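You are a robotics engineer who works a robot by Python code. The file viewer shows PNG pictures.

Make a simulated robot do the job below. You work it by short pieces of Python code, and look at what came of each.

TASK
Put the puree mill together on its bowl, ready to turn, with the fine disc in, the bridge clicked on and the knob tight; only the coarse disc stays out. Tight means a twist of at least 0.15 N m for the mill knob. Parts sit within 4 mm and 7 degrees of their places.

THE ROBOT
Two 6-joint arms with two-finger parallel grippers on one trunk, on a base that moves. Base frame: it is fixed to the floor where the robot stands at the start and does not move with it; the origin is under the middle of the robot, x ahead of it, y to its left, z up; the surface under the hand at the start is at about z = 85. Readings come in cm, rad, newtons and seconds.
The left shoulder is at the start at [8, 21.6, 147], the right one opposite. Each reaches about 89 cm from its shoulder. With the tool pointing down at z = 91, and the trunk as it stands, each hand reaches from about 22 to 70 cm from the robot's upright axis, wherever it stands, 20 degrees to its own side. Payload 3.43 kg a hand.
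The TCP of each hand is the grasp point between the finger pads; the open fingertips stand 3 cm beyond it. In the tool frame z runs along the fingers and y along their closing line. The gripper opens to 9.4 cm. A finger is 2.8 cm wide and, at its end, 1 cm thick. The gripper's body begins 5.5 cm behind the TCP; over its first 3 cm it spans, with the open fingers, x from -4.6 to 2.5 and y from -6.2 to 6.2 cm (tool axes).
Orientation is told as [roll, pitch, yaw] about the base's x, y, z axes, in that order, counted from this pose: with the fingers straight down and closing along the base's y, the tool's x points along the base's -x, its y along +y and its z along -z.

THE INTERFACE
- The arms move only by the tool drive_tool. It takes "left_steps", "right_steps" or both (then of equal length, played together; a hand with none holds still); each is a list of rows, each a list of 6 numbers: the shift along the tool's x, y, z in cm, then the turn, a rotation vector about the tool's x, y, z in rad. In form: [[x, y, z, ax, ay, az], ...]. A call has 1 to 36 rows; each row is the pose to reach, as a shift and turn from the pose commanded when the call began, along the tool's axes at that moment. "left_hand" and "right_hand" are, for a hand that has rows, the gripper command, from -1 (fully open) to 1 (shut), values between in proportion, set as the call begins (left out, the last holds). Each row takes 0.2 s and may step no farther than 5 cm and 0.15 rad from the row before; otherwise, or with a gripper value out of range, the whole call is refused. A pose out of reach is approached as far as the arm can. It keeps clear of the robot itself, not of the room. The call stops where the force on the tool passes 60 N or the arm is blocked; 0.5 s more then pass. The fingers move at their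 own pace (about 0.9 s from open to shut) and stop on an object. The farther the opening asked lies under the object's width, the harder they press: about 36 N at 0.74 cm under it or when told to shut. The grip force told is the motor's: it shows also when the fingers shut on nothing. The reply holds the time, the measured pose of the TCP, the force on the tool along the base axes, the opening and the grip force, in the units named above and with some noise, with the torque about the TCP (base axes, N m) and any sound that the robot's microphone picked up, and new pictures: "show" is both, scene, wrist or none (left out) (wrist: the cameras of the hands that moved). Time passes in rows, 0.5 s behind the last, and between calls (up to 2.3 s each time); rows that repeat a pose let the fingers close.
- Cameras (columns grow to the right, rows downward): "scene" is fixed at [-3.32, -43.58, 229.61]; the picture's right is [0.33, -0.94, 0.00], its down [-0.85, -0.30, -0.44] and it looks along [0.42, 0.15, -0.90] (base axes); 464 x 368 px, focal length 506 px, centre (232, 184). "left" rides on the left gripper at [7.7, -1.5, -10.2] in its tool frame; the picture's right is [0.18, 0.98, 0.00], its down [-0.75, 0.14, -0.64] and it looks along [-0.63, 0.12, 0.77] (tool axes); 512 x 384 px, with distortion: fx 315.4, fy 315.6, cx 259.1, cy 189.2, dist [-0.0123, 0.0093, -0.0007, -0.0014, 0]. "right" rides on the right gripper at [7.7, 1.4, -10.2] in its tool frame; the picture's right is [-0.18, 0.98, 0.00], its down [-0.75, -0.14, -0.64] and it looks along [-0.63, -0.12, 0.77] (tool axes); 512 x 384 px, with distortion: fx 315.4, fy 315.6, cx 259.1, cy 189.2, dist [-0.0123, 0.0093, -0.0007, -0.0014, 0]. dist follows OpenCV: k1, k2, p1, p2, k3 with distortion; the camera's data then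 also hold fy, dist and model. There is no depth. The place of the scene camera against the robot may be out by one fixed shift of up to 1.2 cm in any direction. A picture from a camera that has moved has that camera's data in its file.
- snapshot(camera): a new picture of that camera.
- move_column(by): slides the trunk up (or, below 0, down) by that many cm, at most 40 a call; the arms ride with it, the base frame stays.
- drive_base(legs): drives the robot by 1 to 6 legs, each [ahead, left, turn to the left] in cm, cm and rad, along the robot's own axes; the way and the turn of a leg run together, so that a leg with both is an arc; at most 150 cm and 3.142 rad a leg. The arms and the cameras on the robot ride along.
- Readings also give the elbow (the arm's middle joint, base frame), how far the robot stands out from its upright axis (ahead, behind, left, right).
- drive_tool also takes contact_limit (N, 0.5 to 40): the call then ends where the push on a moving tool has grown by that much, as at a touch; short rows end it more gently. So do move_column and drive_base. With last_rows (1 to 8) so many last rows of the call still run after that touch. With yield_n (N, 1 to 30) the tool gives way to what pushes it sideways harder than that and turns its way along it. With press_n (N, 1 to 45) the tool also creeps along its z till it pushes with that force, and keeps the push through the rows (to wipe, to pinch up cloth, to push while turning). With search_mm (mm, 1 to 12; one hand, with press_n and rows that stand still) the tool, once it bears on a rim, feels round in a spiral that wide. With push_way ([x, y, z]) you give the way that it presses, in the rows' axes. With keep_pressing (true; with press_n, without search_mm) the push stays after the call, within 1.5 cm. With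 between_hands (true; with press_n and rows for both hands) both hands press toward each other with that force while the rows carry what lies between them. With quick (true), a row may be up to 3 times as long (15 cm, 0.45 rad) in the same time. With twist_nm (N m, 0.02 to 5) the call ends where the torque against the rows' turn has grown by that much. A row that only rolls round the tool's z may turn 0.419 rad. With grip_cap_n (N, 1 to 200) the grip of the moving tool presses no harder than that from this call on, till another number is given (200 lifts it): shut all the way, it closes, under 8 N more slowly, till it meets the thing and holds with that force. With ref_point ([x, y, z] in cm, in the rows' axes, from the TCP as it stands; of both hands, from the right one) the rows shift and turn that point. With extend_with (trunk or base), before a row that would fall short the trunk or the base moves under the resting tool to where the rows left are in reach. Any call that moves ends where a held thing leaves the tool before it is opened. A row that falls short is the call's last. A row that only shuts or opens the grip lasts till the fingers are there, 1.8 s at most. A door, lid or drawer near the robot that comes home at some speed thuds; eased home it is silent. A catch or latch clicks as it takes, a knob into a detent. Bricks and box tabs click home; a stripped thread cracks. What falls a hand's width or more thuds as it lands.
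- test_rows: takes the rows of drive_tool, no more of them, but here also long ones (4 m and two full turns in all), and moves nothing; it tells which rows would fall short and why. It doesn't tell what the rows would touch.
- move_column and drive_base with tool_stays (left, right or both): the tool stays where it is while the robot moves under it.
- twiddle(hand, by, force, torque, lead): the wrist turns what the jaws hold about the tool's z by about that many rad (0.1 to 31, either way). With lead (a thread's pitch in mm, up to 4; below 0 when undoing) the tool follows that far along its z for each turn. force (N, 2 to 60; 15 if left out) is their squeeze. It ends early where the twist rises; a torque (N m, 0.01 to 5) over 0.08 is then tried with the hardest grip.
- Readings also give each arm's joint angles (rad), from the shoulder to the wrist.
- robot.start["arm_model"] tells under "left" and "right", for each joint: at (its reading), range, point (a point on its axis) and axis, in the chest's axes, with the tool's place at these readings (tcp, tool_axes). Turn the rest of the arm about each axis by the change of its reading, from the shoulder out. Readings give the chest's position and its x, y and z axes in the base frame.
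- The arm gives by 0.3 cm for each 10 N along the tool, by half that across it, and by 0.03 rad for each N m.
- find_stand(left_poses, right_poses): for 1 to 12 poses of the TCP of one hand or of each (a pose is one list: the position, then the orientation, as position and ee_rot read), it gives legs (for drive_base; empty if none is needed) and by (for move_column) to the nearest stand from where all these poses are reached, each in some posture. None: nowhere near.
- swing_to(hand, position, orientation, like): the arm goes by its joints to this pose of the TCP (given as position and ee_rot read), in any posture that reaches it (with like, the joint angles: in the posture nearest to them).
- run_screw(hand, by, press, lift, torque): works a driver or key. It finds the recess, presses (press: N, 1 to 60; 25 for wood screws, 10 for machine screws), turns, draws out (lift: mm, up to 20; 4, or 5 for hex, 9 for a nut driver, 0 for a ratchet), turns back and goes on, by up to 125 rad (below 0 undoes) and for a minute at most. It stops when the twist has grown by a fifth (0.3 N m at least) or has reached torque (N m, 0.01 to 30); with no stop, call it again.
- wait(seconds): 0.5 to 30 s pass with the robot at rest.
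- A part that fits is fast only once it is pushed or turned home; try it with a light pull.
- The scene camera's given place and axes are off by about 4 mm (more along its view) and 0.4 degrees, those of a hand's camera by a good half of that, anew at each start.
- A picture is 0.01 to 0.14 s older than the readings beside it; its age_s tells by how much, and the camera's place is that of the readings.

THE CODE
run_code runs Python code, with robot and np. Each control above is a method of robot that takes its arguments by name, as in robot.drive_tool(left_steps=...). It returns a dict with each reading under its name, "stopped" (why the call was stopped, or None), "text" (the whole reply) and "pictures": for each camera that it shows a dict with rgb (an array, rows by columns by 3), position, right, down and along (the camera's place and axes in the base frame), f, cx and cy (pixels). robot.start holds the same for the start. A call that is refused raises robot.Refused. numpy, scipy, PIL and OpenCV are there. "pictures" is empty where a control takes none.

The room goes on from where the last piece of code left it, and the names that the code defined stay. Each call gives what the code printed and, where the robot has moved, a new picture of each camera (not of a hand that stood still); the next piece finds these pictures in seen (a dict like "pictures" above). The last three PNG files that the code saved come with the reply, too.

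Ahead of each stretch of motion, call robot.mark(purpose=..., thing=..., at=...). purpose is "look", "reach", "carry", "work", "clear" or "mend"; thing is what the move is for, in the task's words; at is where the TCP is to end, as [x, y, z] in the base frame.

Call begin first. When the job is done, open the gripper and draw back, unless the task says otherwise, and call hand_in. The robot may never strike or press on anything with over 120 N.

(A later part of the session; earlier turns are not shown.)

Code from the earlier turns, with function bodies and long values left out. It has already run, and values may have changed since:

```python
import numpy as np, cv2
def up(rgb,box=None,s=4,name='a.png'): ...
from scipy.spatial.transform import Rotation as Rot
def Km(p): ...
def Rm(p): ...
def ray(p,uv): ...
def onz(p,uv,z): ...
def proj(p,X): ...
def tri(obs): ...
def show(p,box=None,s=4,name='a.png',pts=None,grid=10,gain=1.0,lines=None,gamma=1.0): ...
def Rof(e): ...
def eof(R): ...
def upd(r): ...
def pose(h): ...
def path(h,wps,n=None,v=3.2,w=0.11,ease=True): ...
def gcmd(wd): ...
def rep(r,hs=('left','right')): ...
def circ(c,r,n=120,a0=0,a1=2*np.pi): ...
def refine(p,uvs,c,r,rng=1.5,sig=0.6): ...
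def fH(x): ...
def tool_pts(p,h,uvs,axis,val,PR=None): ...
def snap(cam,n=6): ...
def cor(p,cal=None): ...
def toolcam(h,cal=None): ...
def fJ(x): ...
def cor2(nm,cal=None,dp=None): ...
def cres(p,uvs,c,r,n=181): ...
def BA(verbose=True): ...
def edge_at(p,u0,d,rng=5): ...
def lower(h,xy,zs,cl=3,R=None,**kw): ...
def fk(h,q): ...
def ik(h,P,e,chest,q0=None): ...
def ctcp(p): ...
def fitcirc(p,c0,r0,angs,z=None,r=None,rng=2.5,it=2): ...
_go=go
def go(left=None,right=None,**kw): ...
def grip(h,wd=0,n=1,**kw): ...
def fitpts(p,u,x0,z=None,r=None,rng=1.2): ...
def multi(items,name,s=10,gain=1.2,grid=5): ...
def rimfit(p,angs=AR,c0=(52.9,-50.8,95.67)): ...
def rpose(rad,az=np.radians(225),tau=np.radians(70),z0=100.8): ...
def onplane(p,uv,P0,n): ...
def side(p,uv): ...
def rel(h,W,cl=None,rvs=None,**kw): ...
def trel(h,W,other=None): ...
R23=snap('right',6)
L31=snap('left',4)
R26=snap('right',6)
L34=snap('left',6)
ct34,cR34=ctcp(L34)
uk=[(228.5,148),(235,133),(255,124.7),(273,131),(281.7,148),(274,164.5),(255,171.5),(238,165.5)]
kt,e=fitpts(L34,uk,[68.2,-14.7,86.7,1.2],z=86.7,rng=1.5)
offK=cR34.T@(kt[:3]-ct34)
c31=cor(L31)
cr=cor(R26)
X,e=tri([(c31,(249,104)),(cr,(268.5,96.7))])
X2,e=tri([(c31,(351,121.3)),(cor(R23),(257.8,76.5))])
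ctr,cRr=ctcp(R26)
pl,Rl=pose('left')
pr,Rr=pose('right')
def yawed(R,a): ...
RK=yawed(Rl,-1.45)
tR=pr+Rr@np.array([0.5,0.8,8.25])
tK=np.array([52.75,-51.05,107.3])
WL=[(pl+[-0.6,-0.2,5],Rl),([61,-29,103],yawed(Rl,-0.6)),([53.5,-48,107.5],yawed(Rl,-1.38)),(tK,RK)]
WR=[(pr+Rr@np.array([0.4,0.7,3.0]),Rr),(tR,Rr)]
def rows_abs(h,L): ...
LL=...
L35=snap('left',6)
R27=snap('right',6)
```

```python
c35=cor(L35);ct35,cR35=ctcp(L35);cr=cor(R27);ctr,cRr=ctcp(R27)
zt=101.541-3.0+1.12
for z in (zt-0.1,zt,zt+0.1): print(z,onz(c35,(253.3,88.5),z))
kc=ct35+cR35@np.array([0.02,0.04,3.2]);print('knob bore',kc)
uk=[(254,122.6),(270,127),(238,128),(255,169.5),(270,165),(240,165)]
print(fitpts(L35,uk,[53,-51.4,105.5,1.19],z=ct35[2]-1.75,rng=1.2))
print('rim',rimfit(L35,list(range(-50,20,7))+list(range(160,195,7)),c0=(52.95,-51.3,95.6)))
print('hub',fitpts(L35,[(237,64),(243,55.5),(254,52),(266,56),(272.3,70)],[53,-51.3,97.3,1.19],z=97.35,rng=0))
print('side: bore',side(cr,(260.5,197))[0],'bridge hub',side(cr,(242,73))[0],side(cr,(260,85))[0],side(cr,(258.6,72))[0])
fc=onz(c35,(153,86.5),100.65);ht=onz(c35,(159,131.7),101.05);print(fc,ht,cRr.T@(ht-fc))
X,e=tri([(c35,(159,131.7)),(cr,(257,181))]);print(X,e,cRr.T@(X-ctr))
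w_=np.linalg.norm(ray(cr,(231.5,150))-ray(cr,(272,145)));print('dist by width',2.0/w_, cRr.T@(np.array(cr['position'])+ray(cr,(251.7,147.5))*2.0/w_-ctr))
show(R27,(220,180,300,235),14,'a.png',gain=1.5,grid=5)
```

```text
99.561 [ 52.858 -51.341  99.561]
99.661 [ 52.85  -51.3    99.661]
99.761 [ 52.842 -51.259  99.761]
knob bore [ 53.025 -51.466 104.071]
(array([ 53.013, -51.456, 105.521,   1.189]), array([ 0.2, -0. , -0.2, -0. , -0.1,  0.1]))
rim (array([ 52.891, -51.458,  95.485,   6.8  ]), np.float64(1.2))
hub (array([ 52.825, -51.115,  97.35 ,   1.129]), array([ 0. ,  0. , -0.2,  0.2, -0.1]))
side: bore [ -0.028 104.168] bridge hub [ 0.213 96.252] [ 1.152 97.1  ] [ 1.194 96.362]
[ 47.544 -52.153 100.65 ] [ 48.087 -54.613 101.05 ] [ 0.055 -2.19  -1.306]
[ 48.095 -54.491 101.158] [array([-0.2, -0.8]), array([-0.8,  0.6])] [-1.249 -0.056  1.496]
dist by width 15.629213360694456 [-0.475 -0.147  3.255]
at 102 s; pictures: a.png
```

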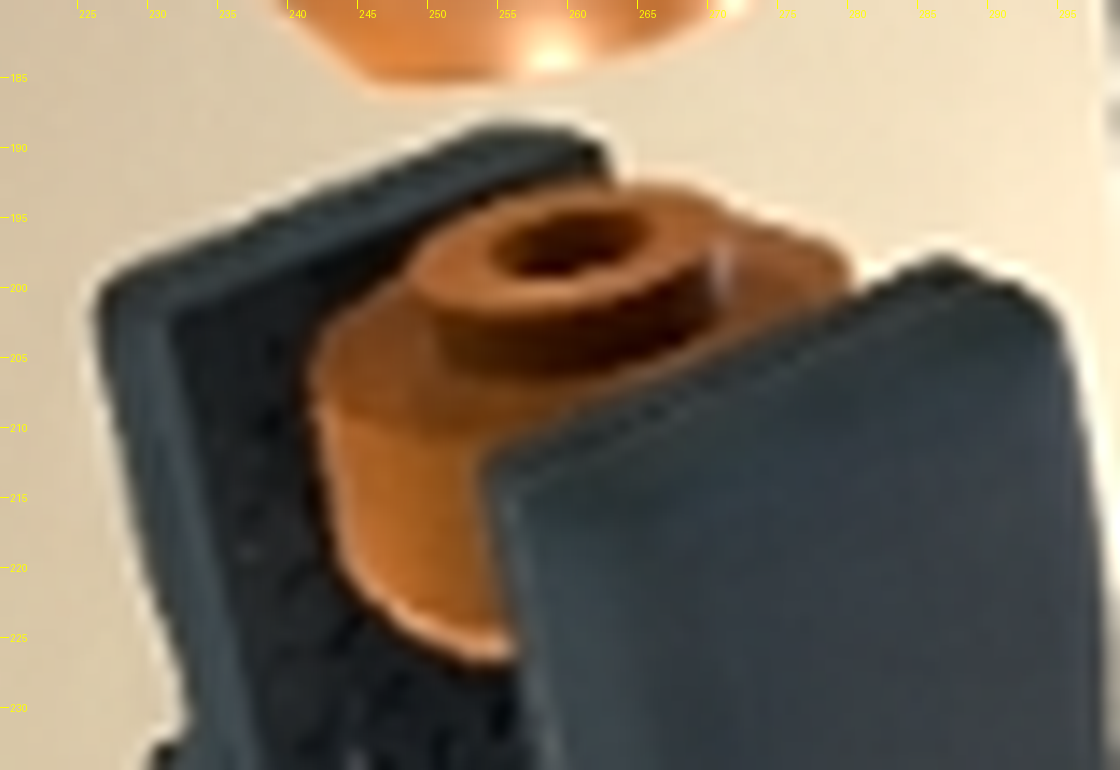

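```python
pl,Rl=pose('left');pr,Rr=pose('right')
tgt=pl+[-0.13,0.08,-4.0]
robot.mark(purpose='carry',thing='knob',at=tgt.tolist())
r=go(left=[(pl+[-0.13,0.08,-1.5],Rl),(tgt,Rl)],right=[(pr+Rr@np.array([0,-0.1,0.0]),Rr)],rw=2.4,v=1.1)
L36=snap('left',6);PL36=pose('left');R28=snap('right',6)
show(L36,(110,30,340,200),5,'a.png',gain=1.3,grid=10)
show(R28,(170,50,330,220),6,'b.png',gain=1.6,grid=10)
c36=cor(L36);ct36,cR36=ctcp(L36);print(ct36,eof(cR36),'bore',ct36+cR36@np.array([0.02,0.04,3.2]))
print('rim',rimfit(L36,list(range(-50,30,7))+list(range(150,190,6)),c0=(52.9,-51.4,95.6)))
print('rim35',rimfit(L35,list(range(-50,30,7))+list(range(150,190,6)),c0=(52.9,-51.4,95.6)))
```

```text
t 103.5 stopped: None
left [52.84, -51.12, 103.23] [-0.001, -0.004, -1.504] F [-0.5, -0.9, 0.0] T [0.01, 0.0, -0.01] w 2.69 36.0
right [46.68, -55.8, 100.21] [0.001, -1.22, 0.733] F [0.1, -0.3, -0.8] T [0.0, -0.02, -0.03] w 2.42 0.1
  | left joints allow a turn about the tool's z of: [2.443, -3.491]
  | right joints allow a turn about the tool's z of: [4.538, -1.396]
[ 53.082 -51.291 103.239] [-0.005 -0.003 -1.501] bore [ 53.106 -51.279 100.039]
rim (array([ 53.058, -51.341,  95.601,   6.8  ]), np.float64(1.5))
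rim35 (array([ 52.895, -51.439,  95.47 ,   6.8  ]), np.float64(1.3))
at 103 s; pictures: scene, right, left, a.png, b.png
```

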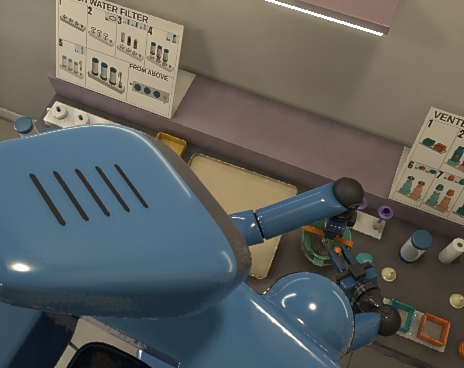

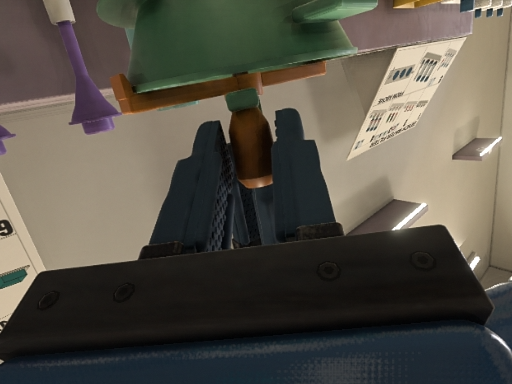

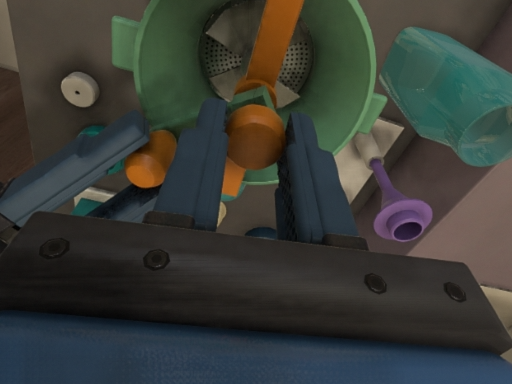

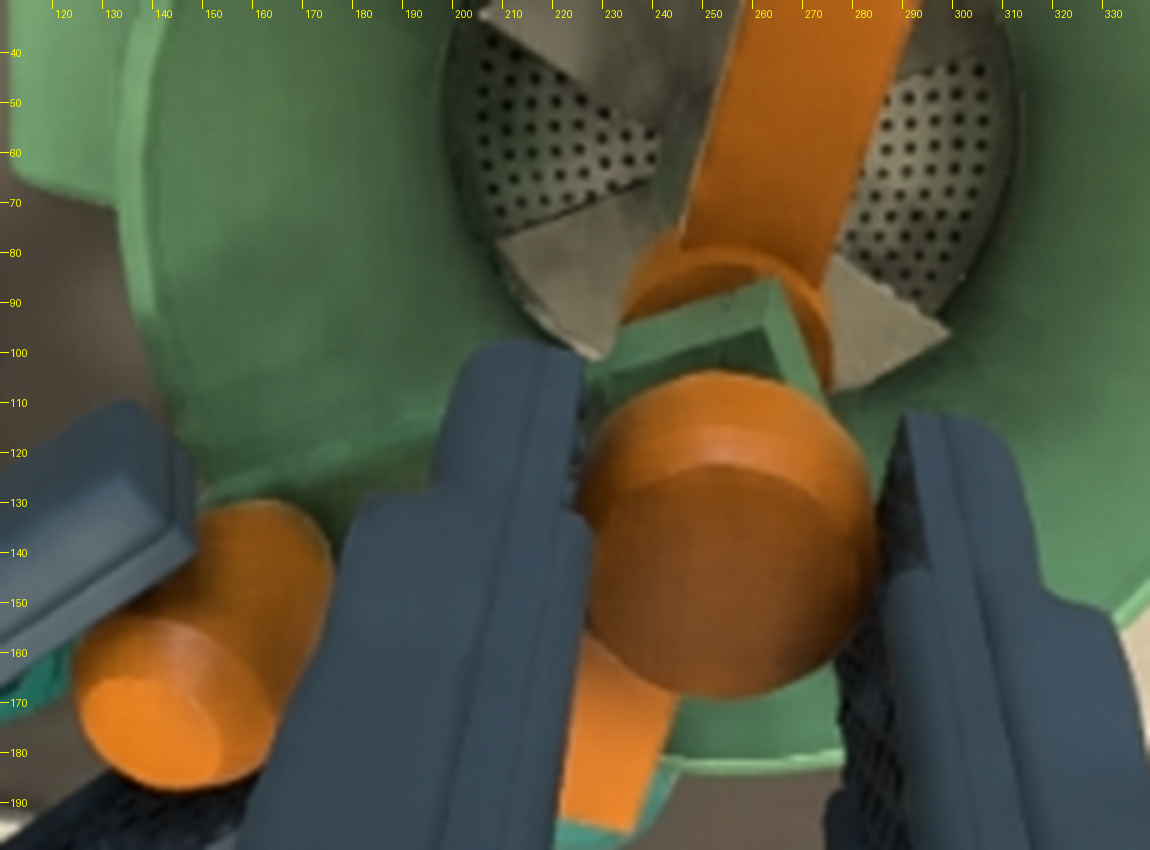

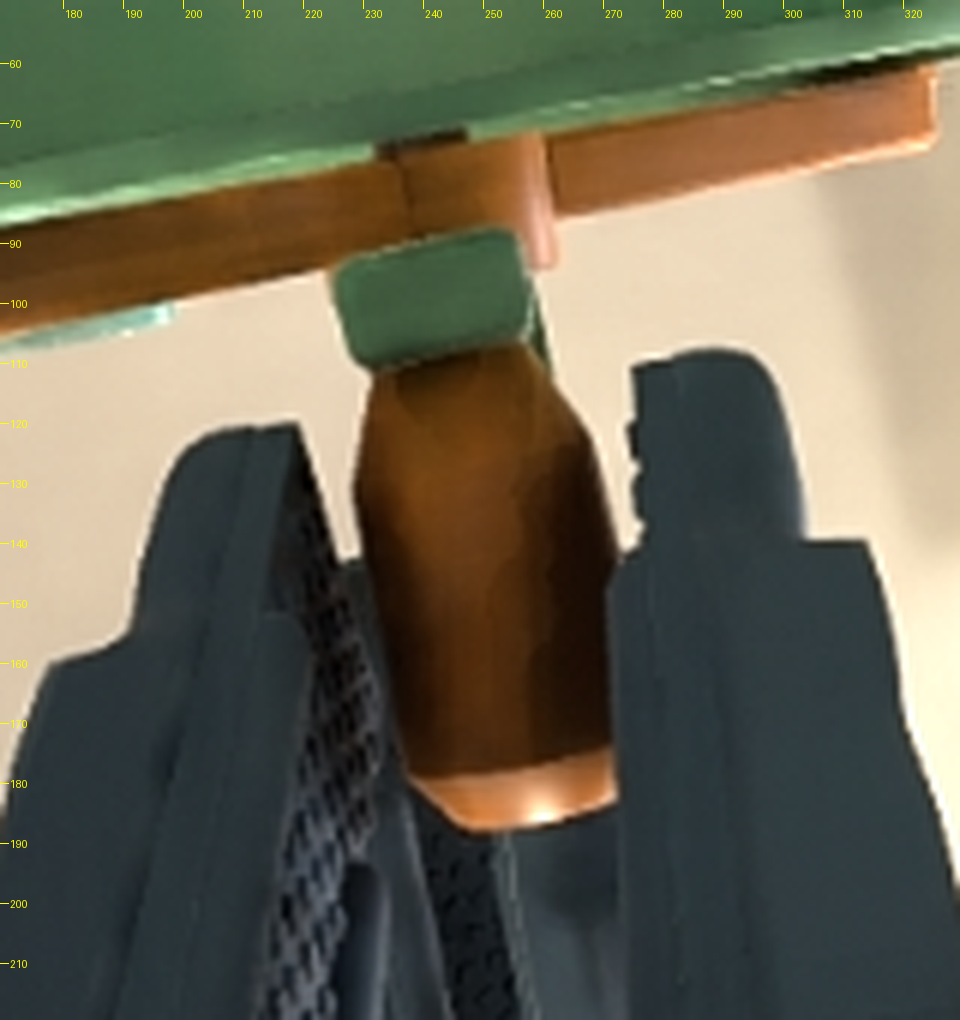

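```python
pl,Rl=pose('left')
robot.mark(purpose='carry',thing='knob',at=(pl+[-0.05,0.01,-0.8]).tolist())
r=rel('left',[[-0.06,0.01,-z] for z in (0.15,0.3,0.42,0.54,0.66,0.78,0.9,1.02,1.14,1.26,1.38,1.5,1.62)],cl=4)
L37=snap('left',6);PL37=pose('left');R29=snap('right',6)
c37=cor(L37);ct37,cR37=ctcp(L37);print(ct37,eof(cR37),'bore',ct37+cR37@np.array([0.02,0.04,3.2]))
print('rim',rimfit(L37,list(range(-50,30,7))+list(range(150,190,6)),c0=(52.9,-51.4,95.6)))
multi([(L36,(200,60,310,190)),(L37,(200,60,310,190))],'a.png',s=6,gain=1.3,grid=10)
multi([(R28,(200,60,310,200)),(R29,(200,60,310,200))],'b.png',s=6,gain=1.8,grid=10)
```

```text
t 106.3 stopped: stopped in row 11 (left hand): the force on the tool changed by as much as was asked; the commanded pose now lies on the row's line, as far along as the tool got
left [52.81, -51.1, 102.33] [0.001, -0.003, -1.504] F [-1.0, -0.4, 0.7] T [0.04, -0.06, 0.0] w 2.69 35.7
  | left joints allow a turn about the tool's z of: [2.443, -3.491]
  | stopped in row 11 (left hand): the force on the tool changed by as much as was asked; the commanded pose now lies on the row's line, as far along as the tool got
[ 52.933 -51.395 102.063] [-0.004  0.    -1.501] bore [ 52.958 -51.373  98.862]
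rim (array([ 52.945, -51.374,  95.52 ,   6.8  ]), np.float64(1.1))
at 106 s; pictures: scene, left, a.png, b.png
```

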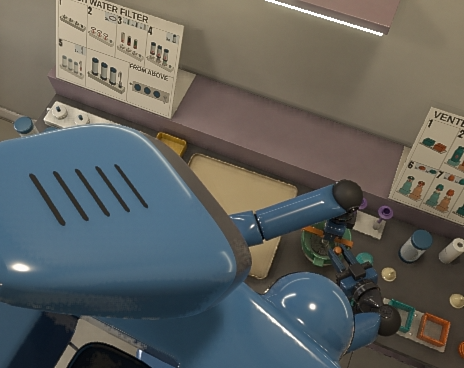

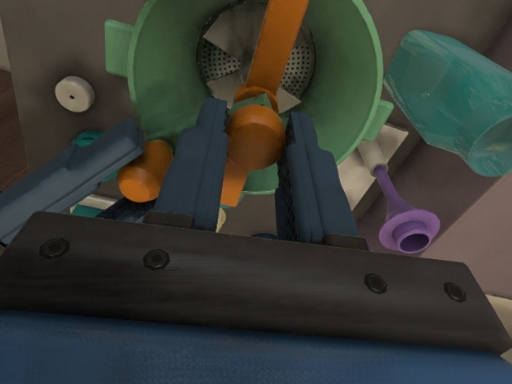

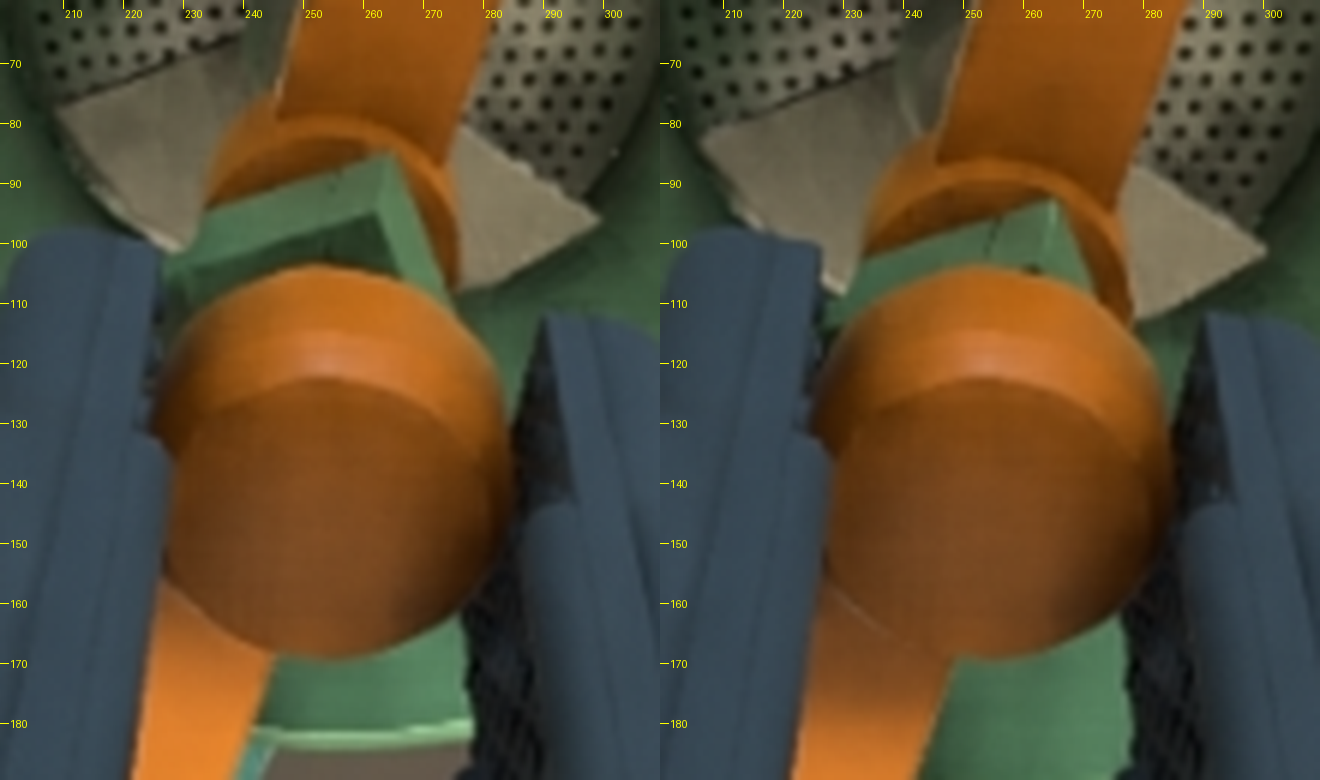

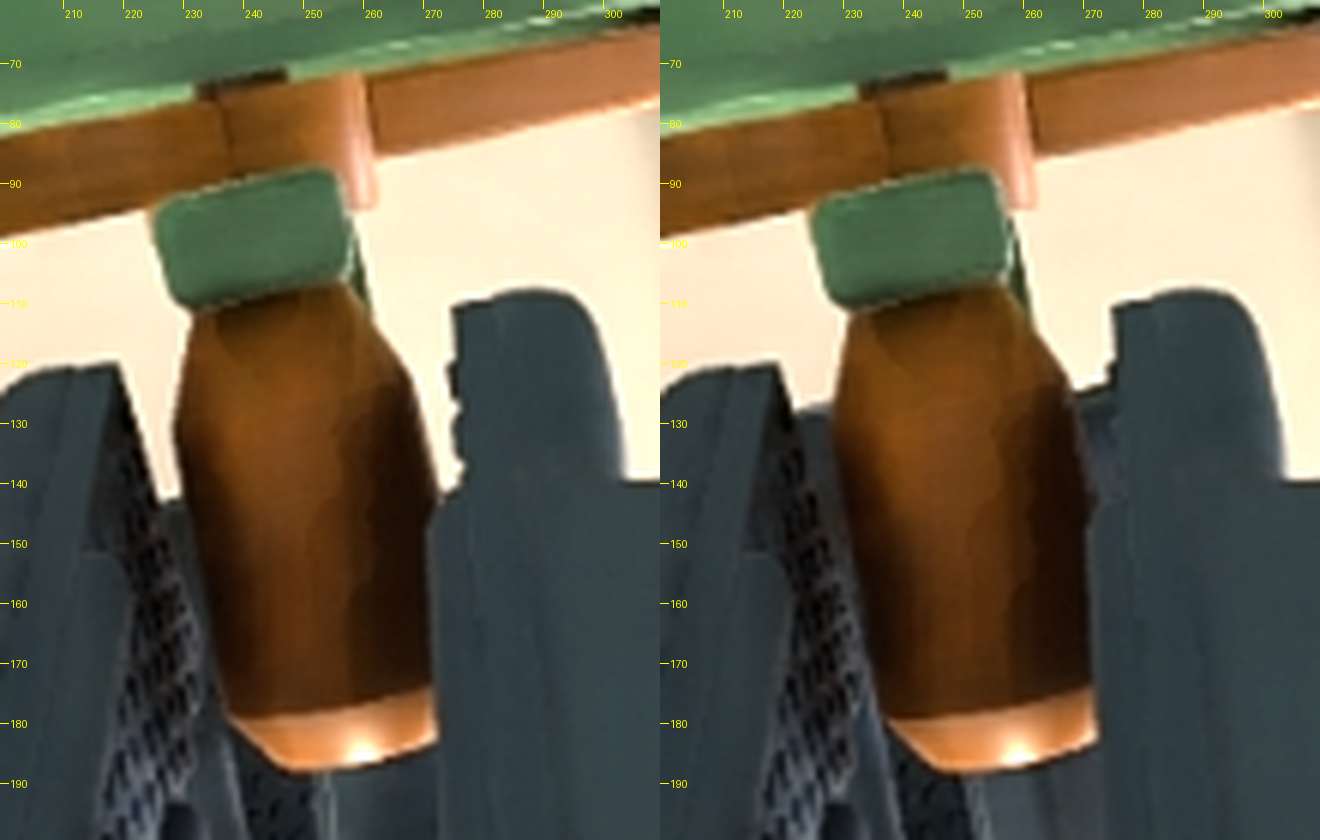

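```python
def turn(a,step=0.3,**kw):
    n=int(np.ceil(abs(a)/step)); rows=[[0,0,0,0,0,a*(i+1)/n] for i in range(n)]
    t=robot.test_rows(left_steps=rows)['text']
    if 'every row' not in t: raise RuntimeError(t)
    r=upd(robot.drive_tool(left_steps=rows,**kw)); rep(r); return r
robot.mark(purpose='work',thing='knob',at=pose('left')[0].tolist())
r=turn(2.3,step=0.26,press_n=3,twist_nm=0.12,grip_cap_n=16)
L38=snap('left',5);R30=snap('right',5)
print(ctcp(L38)[0])
show(L38,(90,0,420,230),3.5,'a.png',gain=1.3,grid=20)
multi([(R29,(200,60,310,200)),(R30,(200,60,310,200))],'b.png',s=6,gain=1.8,grid=10)
```

```text
t 108.7 stopped: None
left [52.72, -51.19, 102.18] [0.001, -0.002, 2.475] F [0.0, 2.4, 4.5] T [0.07, 0.03, 0.05] w 2.73 15.8
right [46.64, -55.75, 100.24] [-0.003, -1.218, 0.734] F [0.8, -0.1, -0.2] T [0.01, 0.02, 0.02] w 2.42 0.1
  | left joints allow a turn about the tool's z of: [0.0, -5.76]
[ 52.447 -51.242 102.052]
at 109 s; pictures: scene, left, a.png, b.png
```

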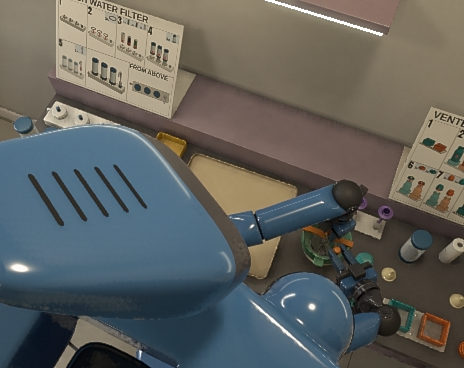

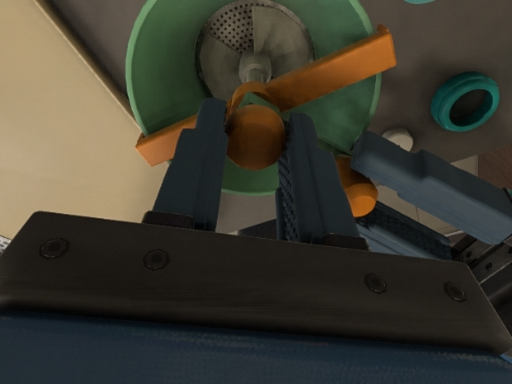

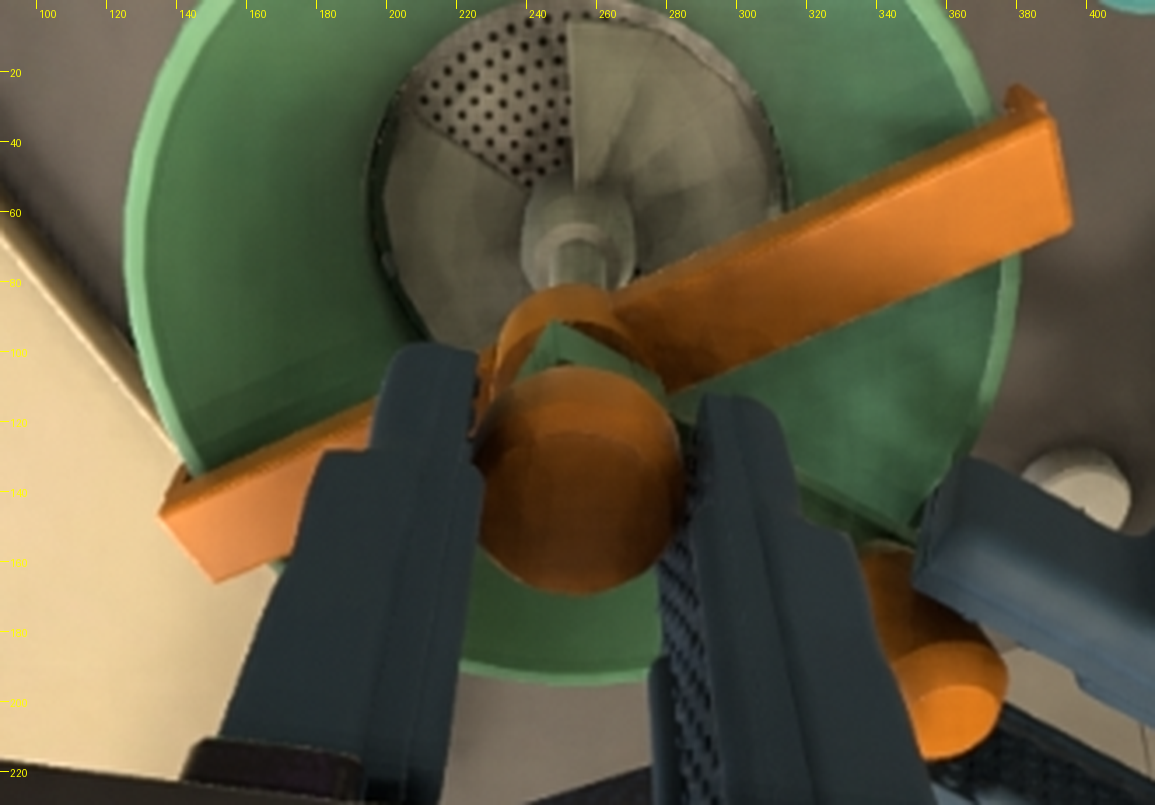

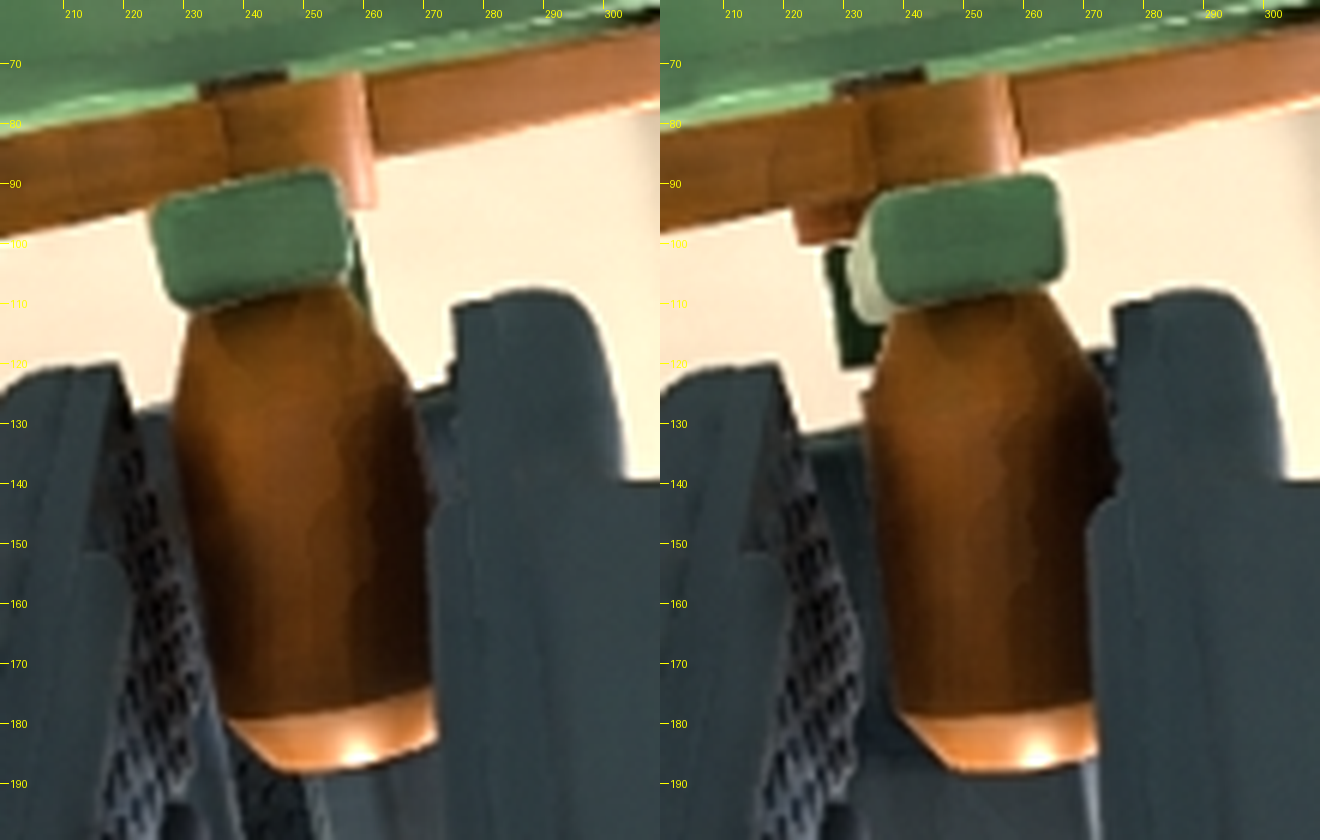

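```python
def back(a,d=(0,0,0),wd=3.6):
    p0,R=pose('left'); n=int(np.ceil(abs(a)/0.41)); dl=R.T@np.array(d,float)
    rows=[list(dl*0.5)+[0,0,0],list(dl)+[0,0,0]]+[list(dl)+[0,0,-a*(i+1)/n] for i in range(n)]
    t=robot.test_rows(left_steps=rows)['text']
    if 'every row' not in t: raise RuntimeError(t)
    r=upd(robot.drive_tool(left_steps=rows,left_hand=gcmd(wd))); rep(r); return r
robot.mark(purpose='work',thing='knob',at=pose('left')[0].tolist())
r=back(3.5,d=(0,0.08,0.08))
L39=snap('left',5);R31=snap('right',5)
ct,cR=ctcp(L39);print(ct,eof(cR))
show(L39,(190,70,320,190),8,'a.png',gain=1.5,grid=5)
multi([(R30,(200,60,310,200)),(R31,(200,60,310,200))],'b.png',s=6,gain=1.8,grid=10)
```

```text
t 112.6 stopped: None
left [52.73, -51.17, 102.18] [-0.001, -0.001, -0.301] F [-0.6, 0.7, 1.3] T [0.01, -0.02, 0.0] w 3.64 0.2
right [46.67, -55.8, 100.21] [0.0, -1.218, 0.734] F [-0.3, 0.3, 0.7] T [-0.01, 0.0, 0.02] w 2.42 0.0
  | left joints allow a turn about the tool's z of: [3.491, -2.269]
[ 52.841 -50.993 102.049] [-0.002  0.002 -0.301]
at 113 s; pictures: scene, left, a.png, b.png
```

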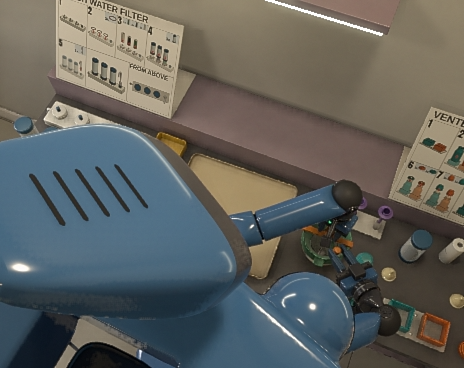

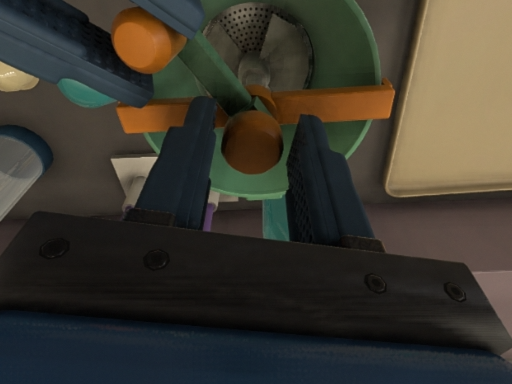

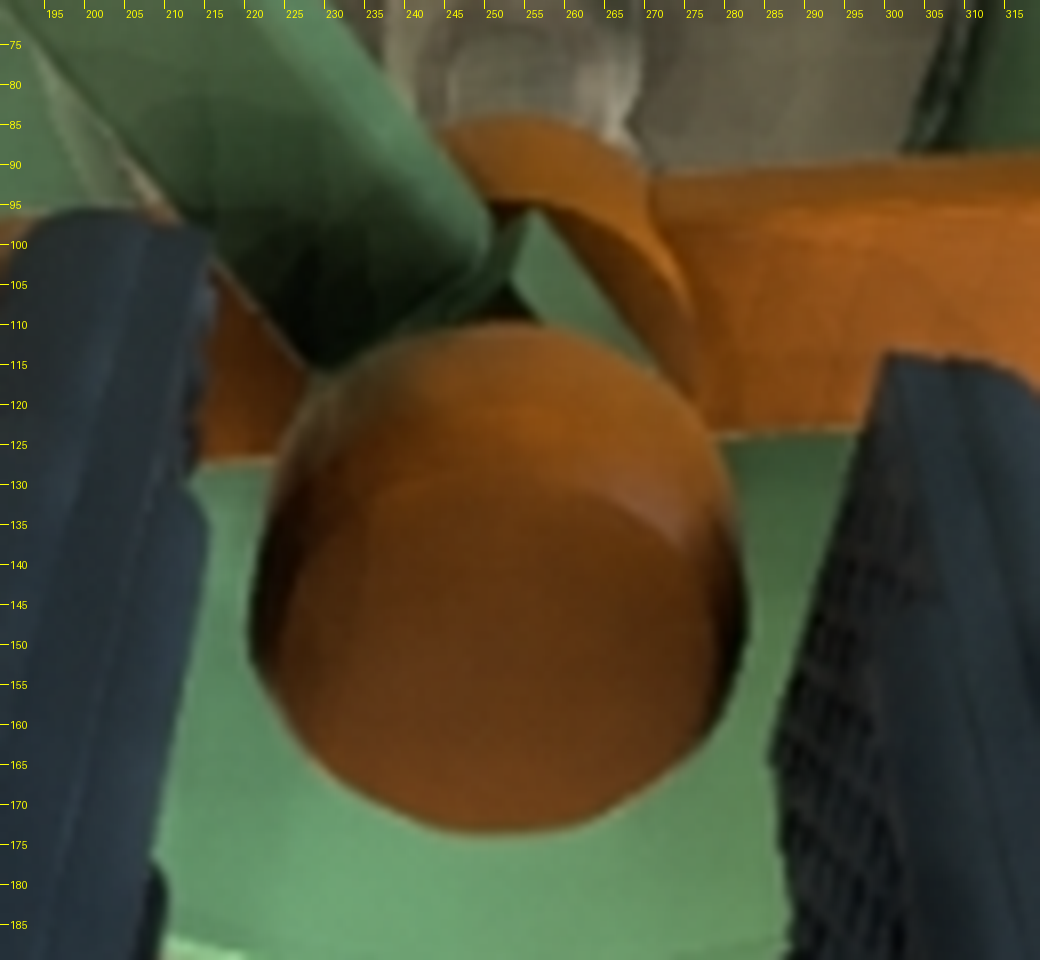

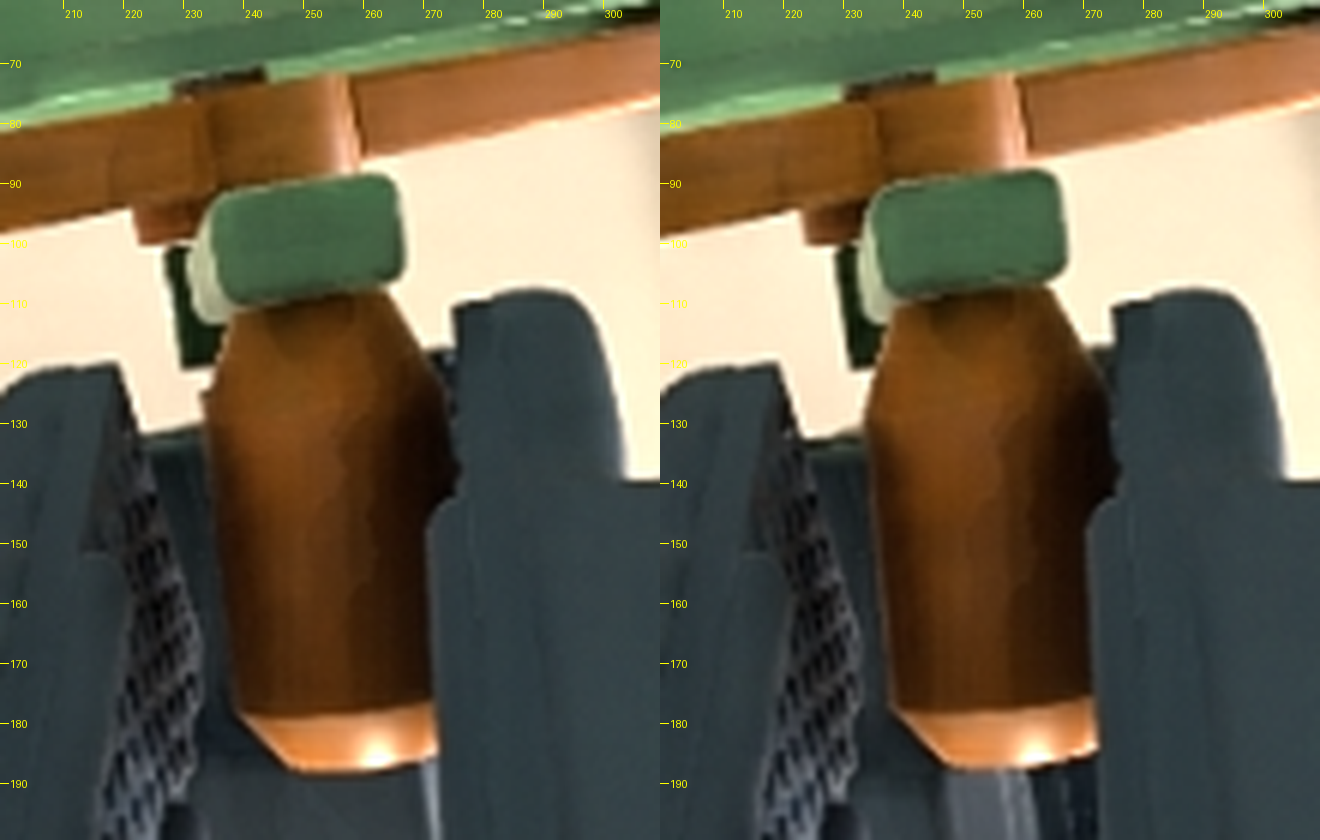

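```python
out={}
for nm,p,angs in (('L37',L37,list(range(-50,30,7))+list(range(150,190,6))+[-90,-85]),('L38',L38,list(range(35,110,7))+list(range(130,160,7))+list(range(-125,-105,7))+list(range(-175,-160,7))),('L39',L39,list(range(95,135,6))+list(range(20,60,7))+list(range(-40,-20,6)))):
    x,e=fitcirc(p,(52.8,-51.2,95.55),6.8,angs,r=6.8,rng=5,it=3); ct,cR=ctcp(p); out[nm]=(x,ct,cR); print(nm,x,np.abs(e).max(),x[:3]-ct,cR.T@(x[:3]-ct))
A=(out['L38'][2]-out['L39'][2])[:2,:2]; b=(out['L38'][0][:2]-out['L38'][1][:2])-(out['L39'][0][:2]-out['L39'][1][:2])
print('axis in tool frame',np.linalg.solve(A,b))
ct,cR=ctcp(L39)
for p,u in ((L39,[(220.5,147),(225,161),(240,172.5),(255,174),(270,168.3),(282.7,149)]),):
    print(fitpts(p,u,[53,-51.2,100,1.42],r=1.42,rng=0))
kt,e=fitpts(L39,[(224,151),(235,131.5),(252,128.5),(270,133.5),(278.8,151),(255,174),(240,172.5),(268,169.3)],[53,-51.2,100.3,1.19],z=ct[2]-1.75,rng=0.7);print(kt,e,cR.T@(kt[:3]-ct))
```

```text
L37 [ 52.89  -51.229  95.164   6.8  ] 1.2 [-0.043  0.166 -6.899] [ 0.167 -0.001  6.899]
L38 [ 52.409 -51.003  95.193   6.8  ] 1.3 [-0.038  0.239 -6.859] [-0.174 -0.149  6.86 ]
L39 [ 52.888 -51.094  95.41    6.8  ] 1.3 [ 0.047 -0.101 -6.638] [-0.091 -0.067  6.638]
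axis in tool frame [-0.119 -0.133]
(array([ 53.323, -51.146,  99.639,   1.42 ]), array([-0.1, -0.1,  0.4,  0.1, -0.7,  0.2]))
[ 53.055 -51.092 100.299   1.184] [-0.   0.3 -0.6  0.   0.3 -0.2  0.2 -0.2] [-0.238 -0.028  1.75 ]
at 113 s; pictures: none, as the robot has not moved
```

```python
def regrip(d=(0,0,0),cap=16,n=4):
    r=upd(robot.drive_tool(left_steps=[list(d)+[0,0,0]]*n,left_hand=1.0,grip_cap_n=cap)); rep(r,('left',)); return r
robot.mark(purpose='work',thing='knob',at=pose('left')[0].tolist())
r=regrip((-0.11,0,0.05))
r=turn(3.5,step=0.26,press_n=3,twist_nm=0.12)
L40=snap('left',5);R32=snap('right',5)
print(ctcp(L40)[0])
multi([(L38,(190,60,320,190)),(L40,(190,60,320,190))],'a.png',s=5,gain=1.5,grid=10)
multi([(R31,(200,60,310,200)),(R32,(200,60,310,200))],'b.png',s=6,gain=1.8,grid=10)
```

```text
t 113.6 stopped: None
left [52.79, -51.19, 102.01] [-0.001, 0.001, -0.301] F [-0.6, 0.2, 1.2] T [-0.02, 0.04, -0.02] w 2.66 14.3
  | left joints allow a turn about the tool's z of: [3.491, -2.269]
t 116.9 stopped: None
left [52.91, -51.2, 102.05] [-0.003, 0.002, 2.473] F [1.0, -0.3, 2.4] T [0.01, 0.0, 0.05] w 2.66 15.0
right [46.64, -55.79, 100.23] [0.0, -1.218, 0.734] F [0.0, 0.2, 0.1] T [0.03, -0.02, 0.0] w 2.42 0.0
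  | left joints allow a turn about the tool's z of: [0.0, -5.76]
[ 52.589 -51.271 102.074]
at 117 s; pictures: scene, left, a.png, b.png
```

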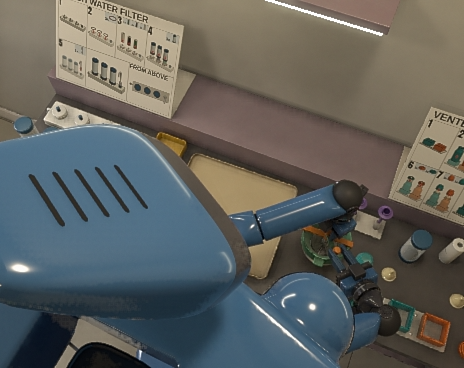

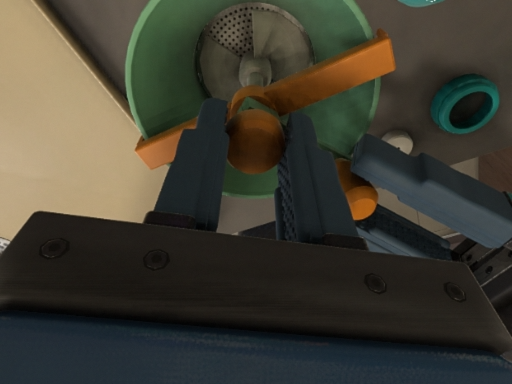

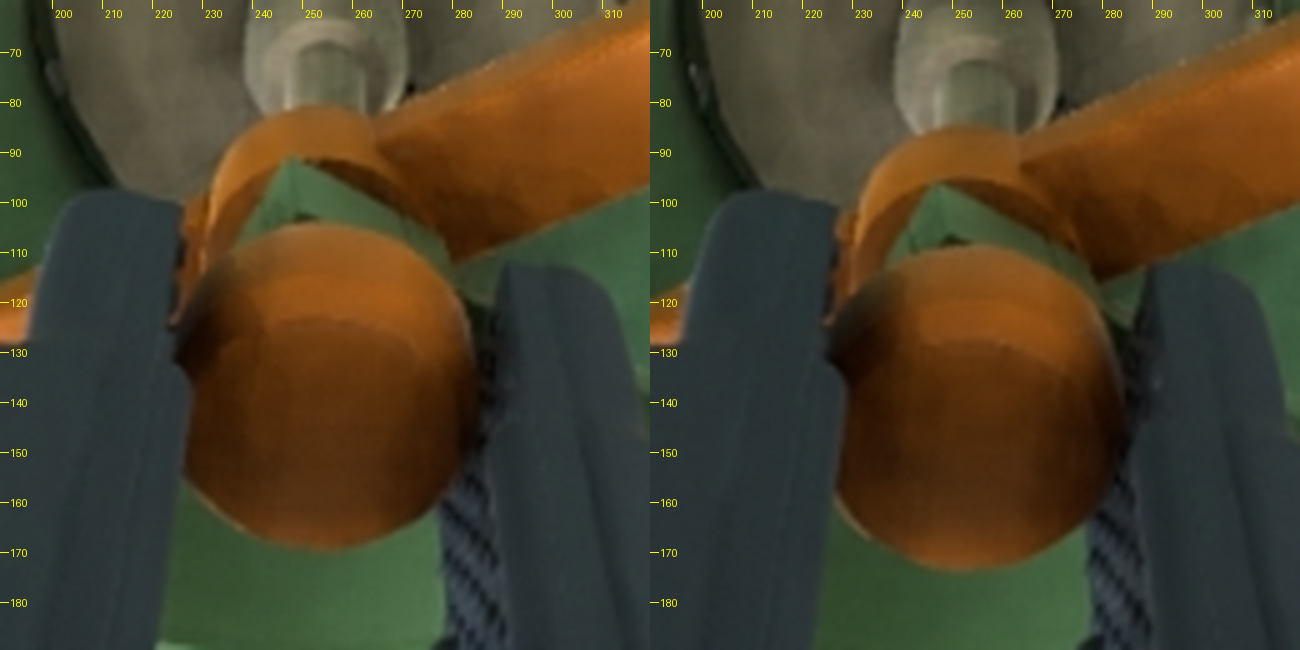

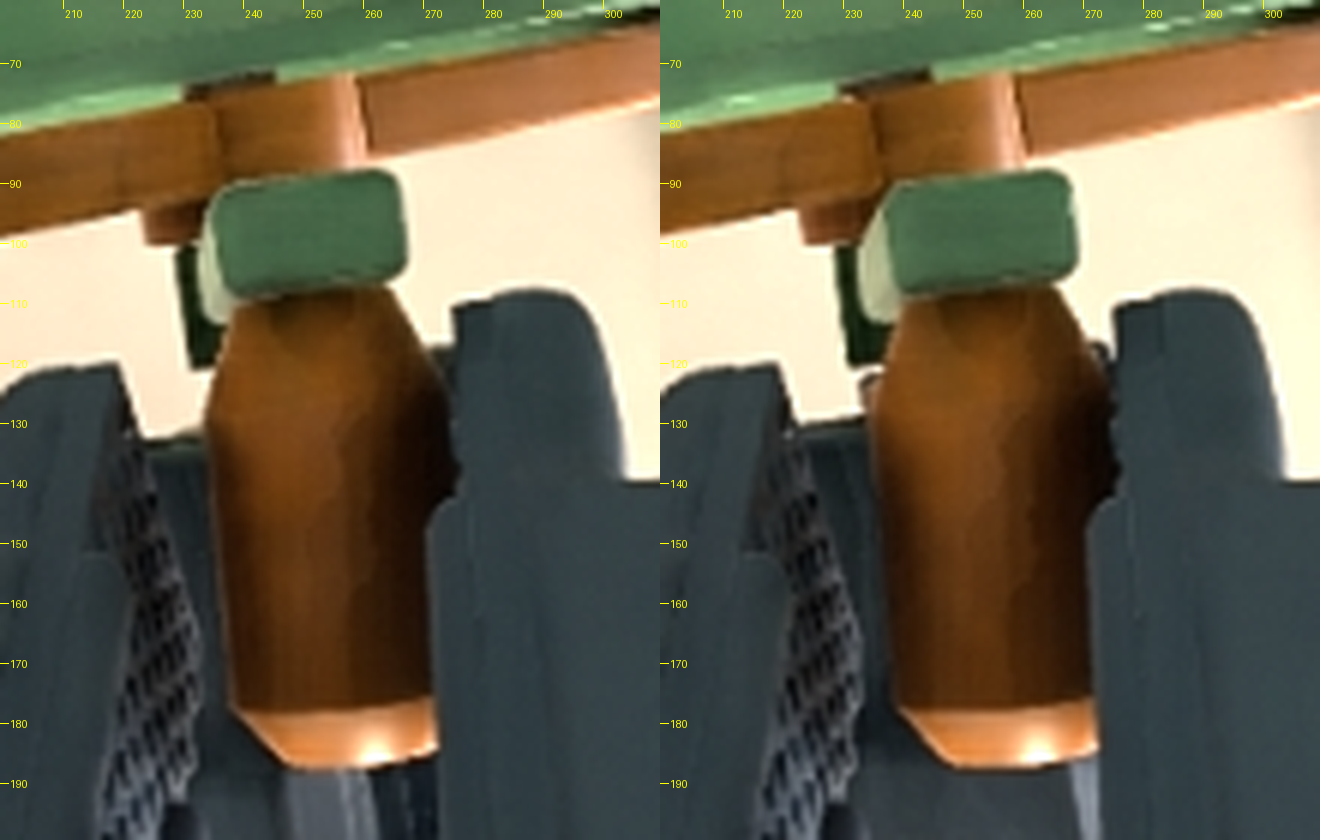

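```python
robot.mark(purpose='work',thing='knob',at=pose('left')[0].tolist())
r=back(3.5,d=(0,0,0.05))
r=regrip((0,0,0.05),cap=18)
r=turn(3.5,step=0.14,press_n=3,twist_nm=0.12)
L41=snap('left',5);R33=snap('right',5)
print(ctcp(L41)[0])
show(L41,None,2,'a.png',gain=1.3,grid=20)
multi([(R32,(200,60,310,200)),(R33,(200,60,310,200))],'b.png',s=6,gain=1.8,grid=10)
```

```text
t 120.4 stopped: None
left [52.88, -51.16, 102.01] [-0.004, -0.002, -0.305] F [0.2, -1.1, 0.1] T [-0.03, 0.0, 0.02] w 3.57 0.1
right [46.67, -55.8, 100.22] [0.0, -1.218, 0.734] F [-0.9, -0.2, 0.4] T [-0.02, -0.01, 0.01] w 2.42 0.1
  | left joints allow a turn about the tool's z of: [3.491, -2.269]
t 121.7 stopped: None
left [52.9, -51.13, 101.99] [0.003, 0.005, -0.307] F [0.8, 0.1, 0.8] T [0.03, 0.01, 0.01] w 2.69 16.3
  | left joints allow a turn about the tool's z of: [3.491, -2.269]
t 127.3 stopped: None
left [52.96, -51.15, 101.87] [0.002, -0.002, 2.479] F [-1.0, 0.5, 3.4] T [0.02, 0.01, 0.05] w 2.69 16.3
right [46.64, -55.78, 100.23] [0.0, -1.218, 0.734] F [-0.9, 1.4, 0.5] T [0.0, 0.01, 0.02] w 2.42 0.1
  | left joints allow a turn about the tool's z of: [0.0, -5.76]
[ 52.372 -51.303 101.866]
at 127 s; pictures: scene, a.png, b.png
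```

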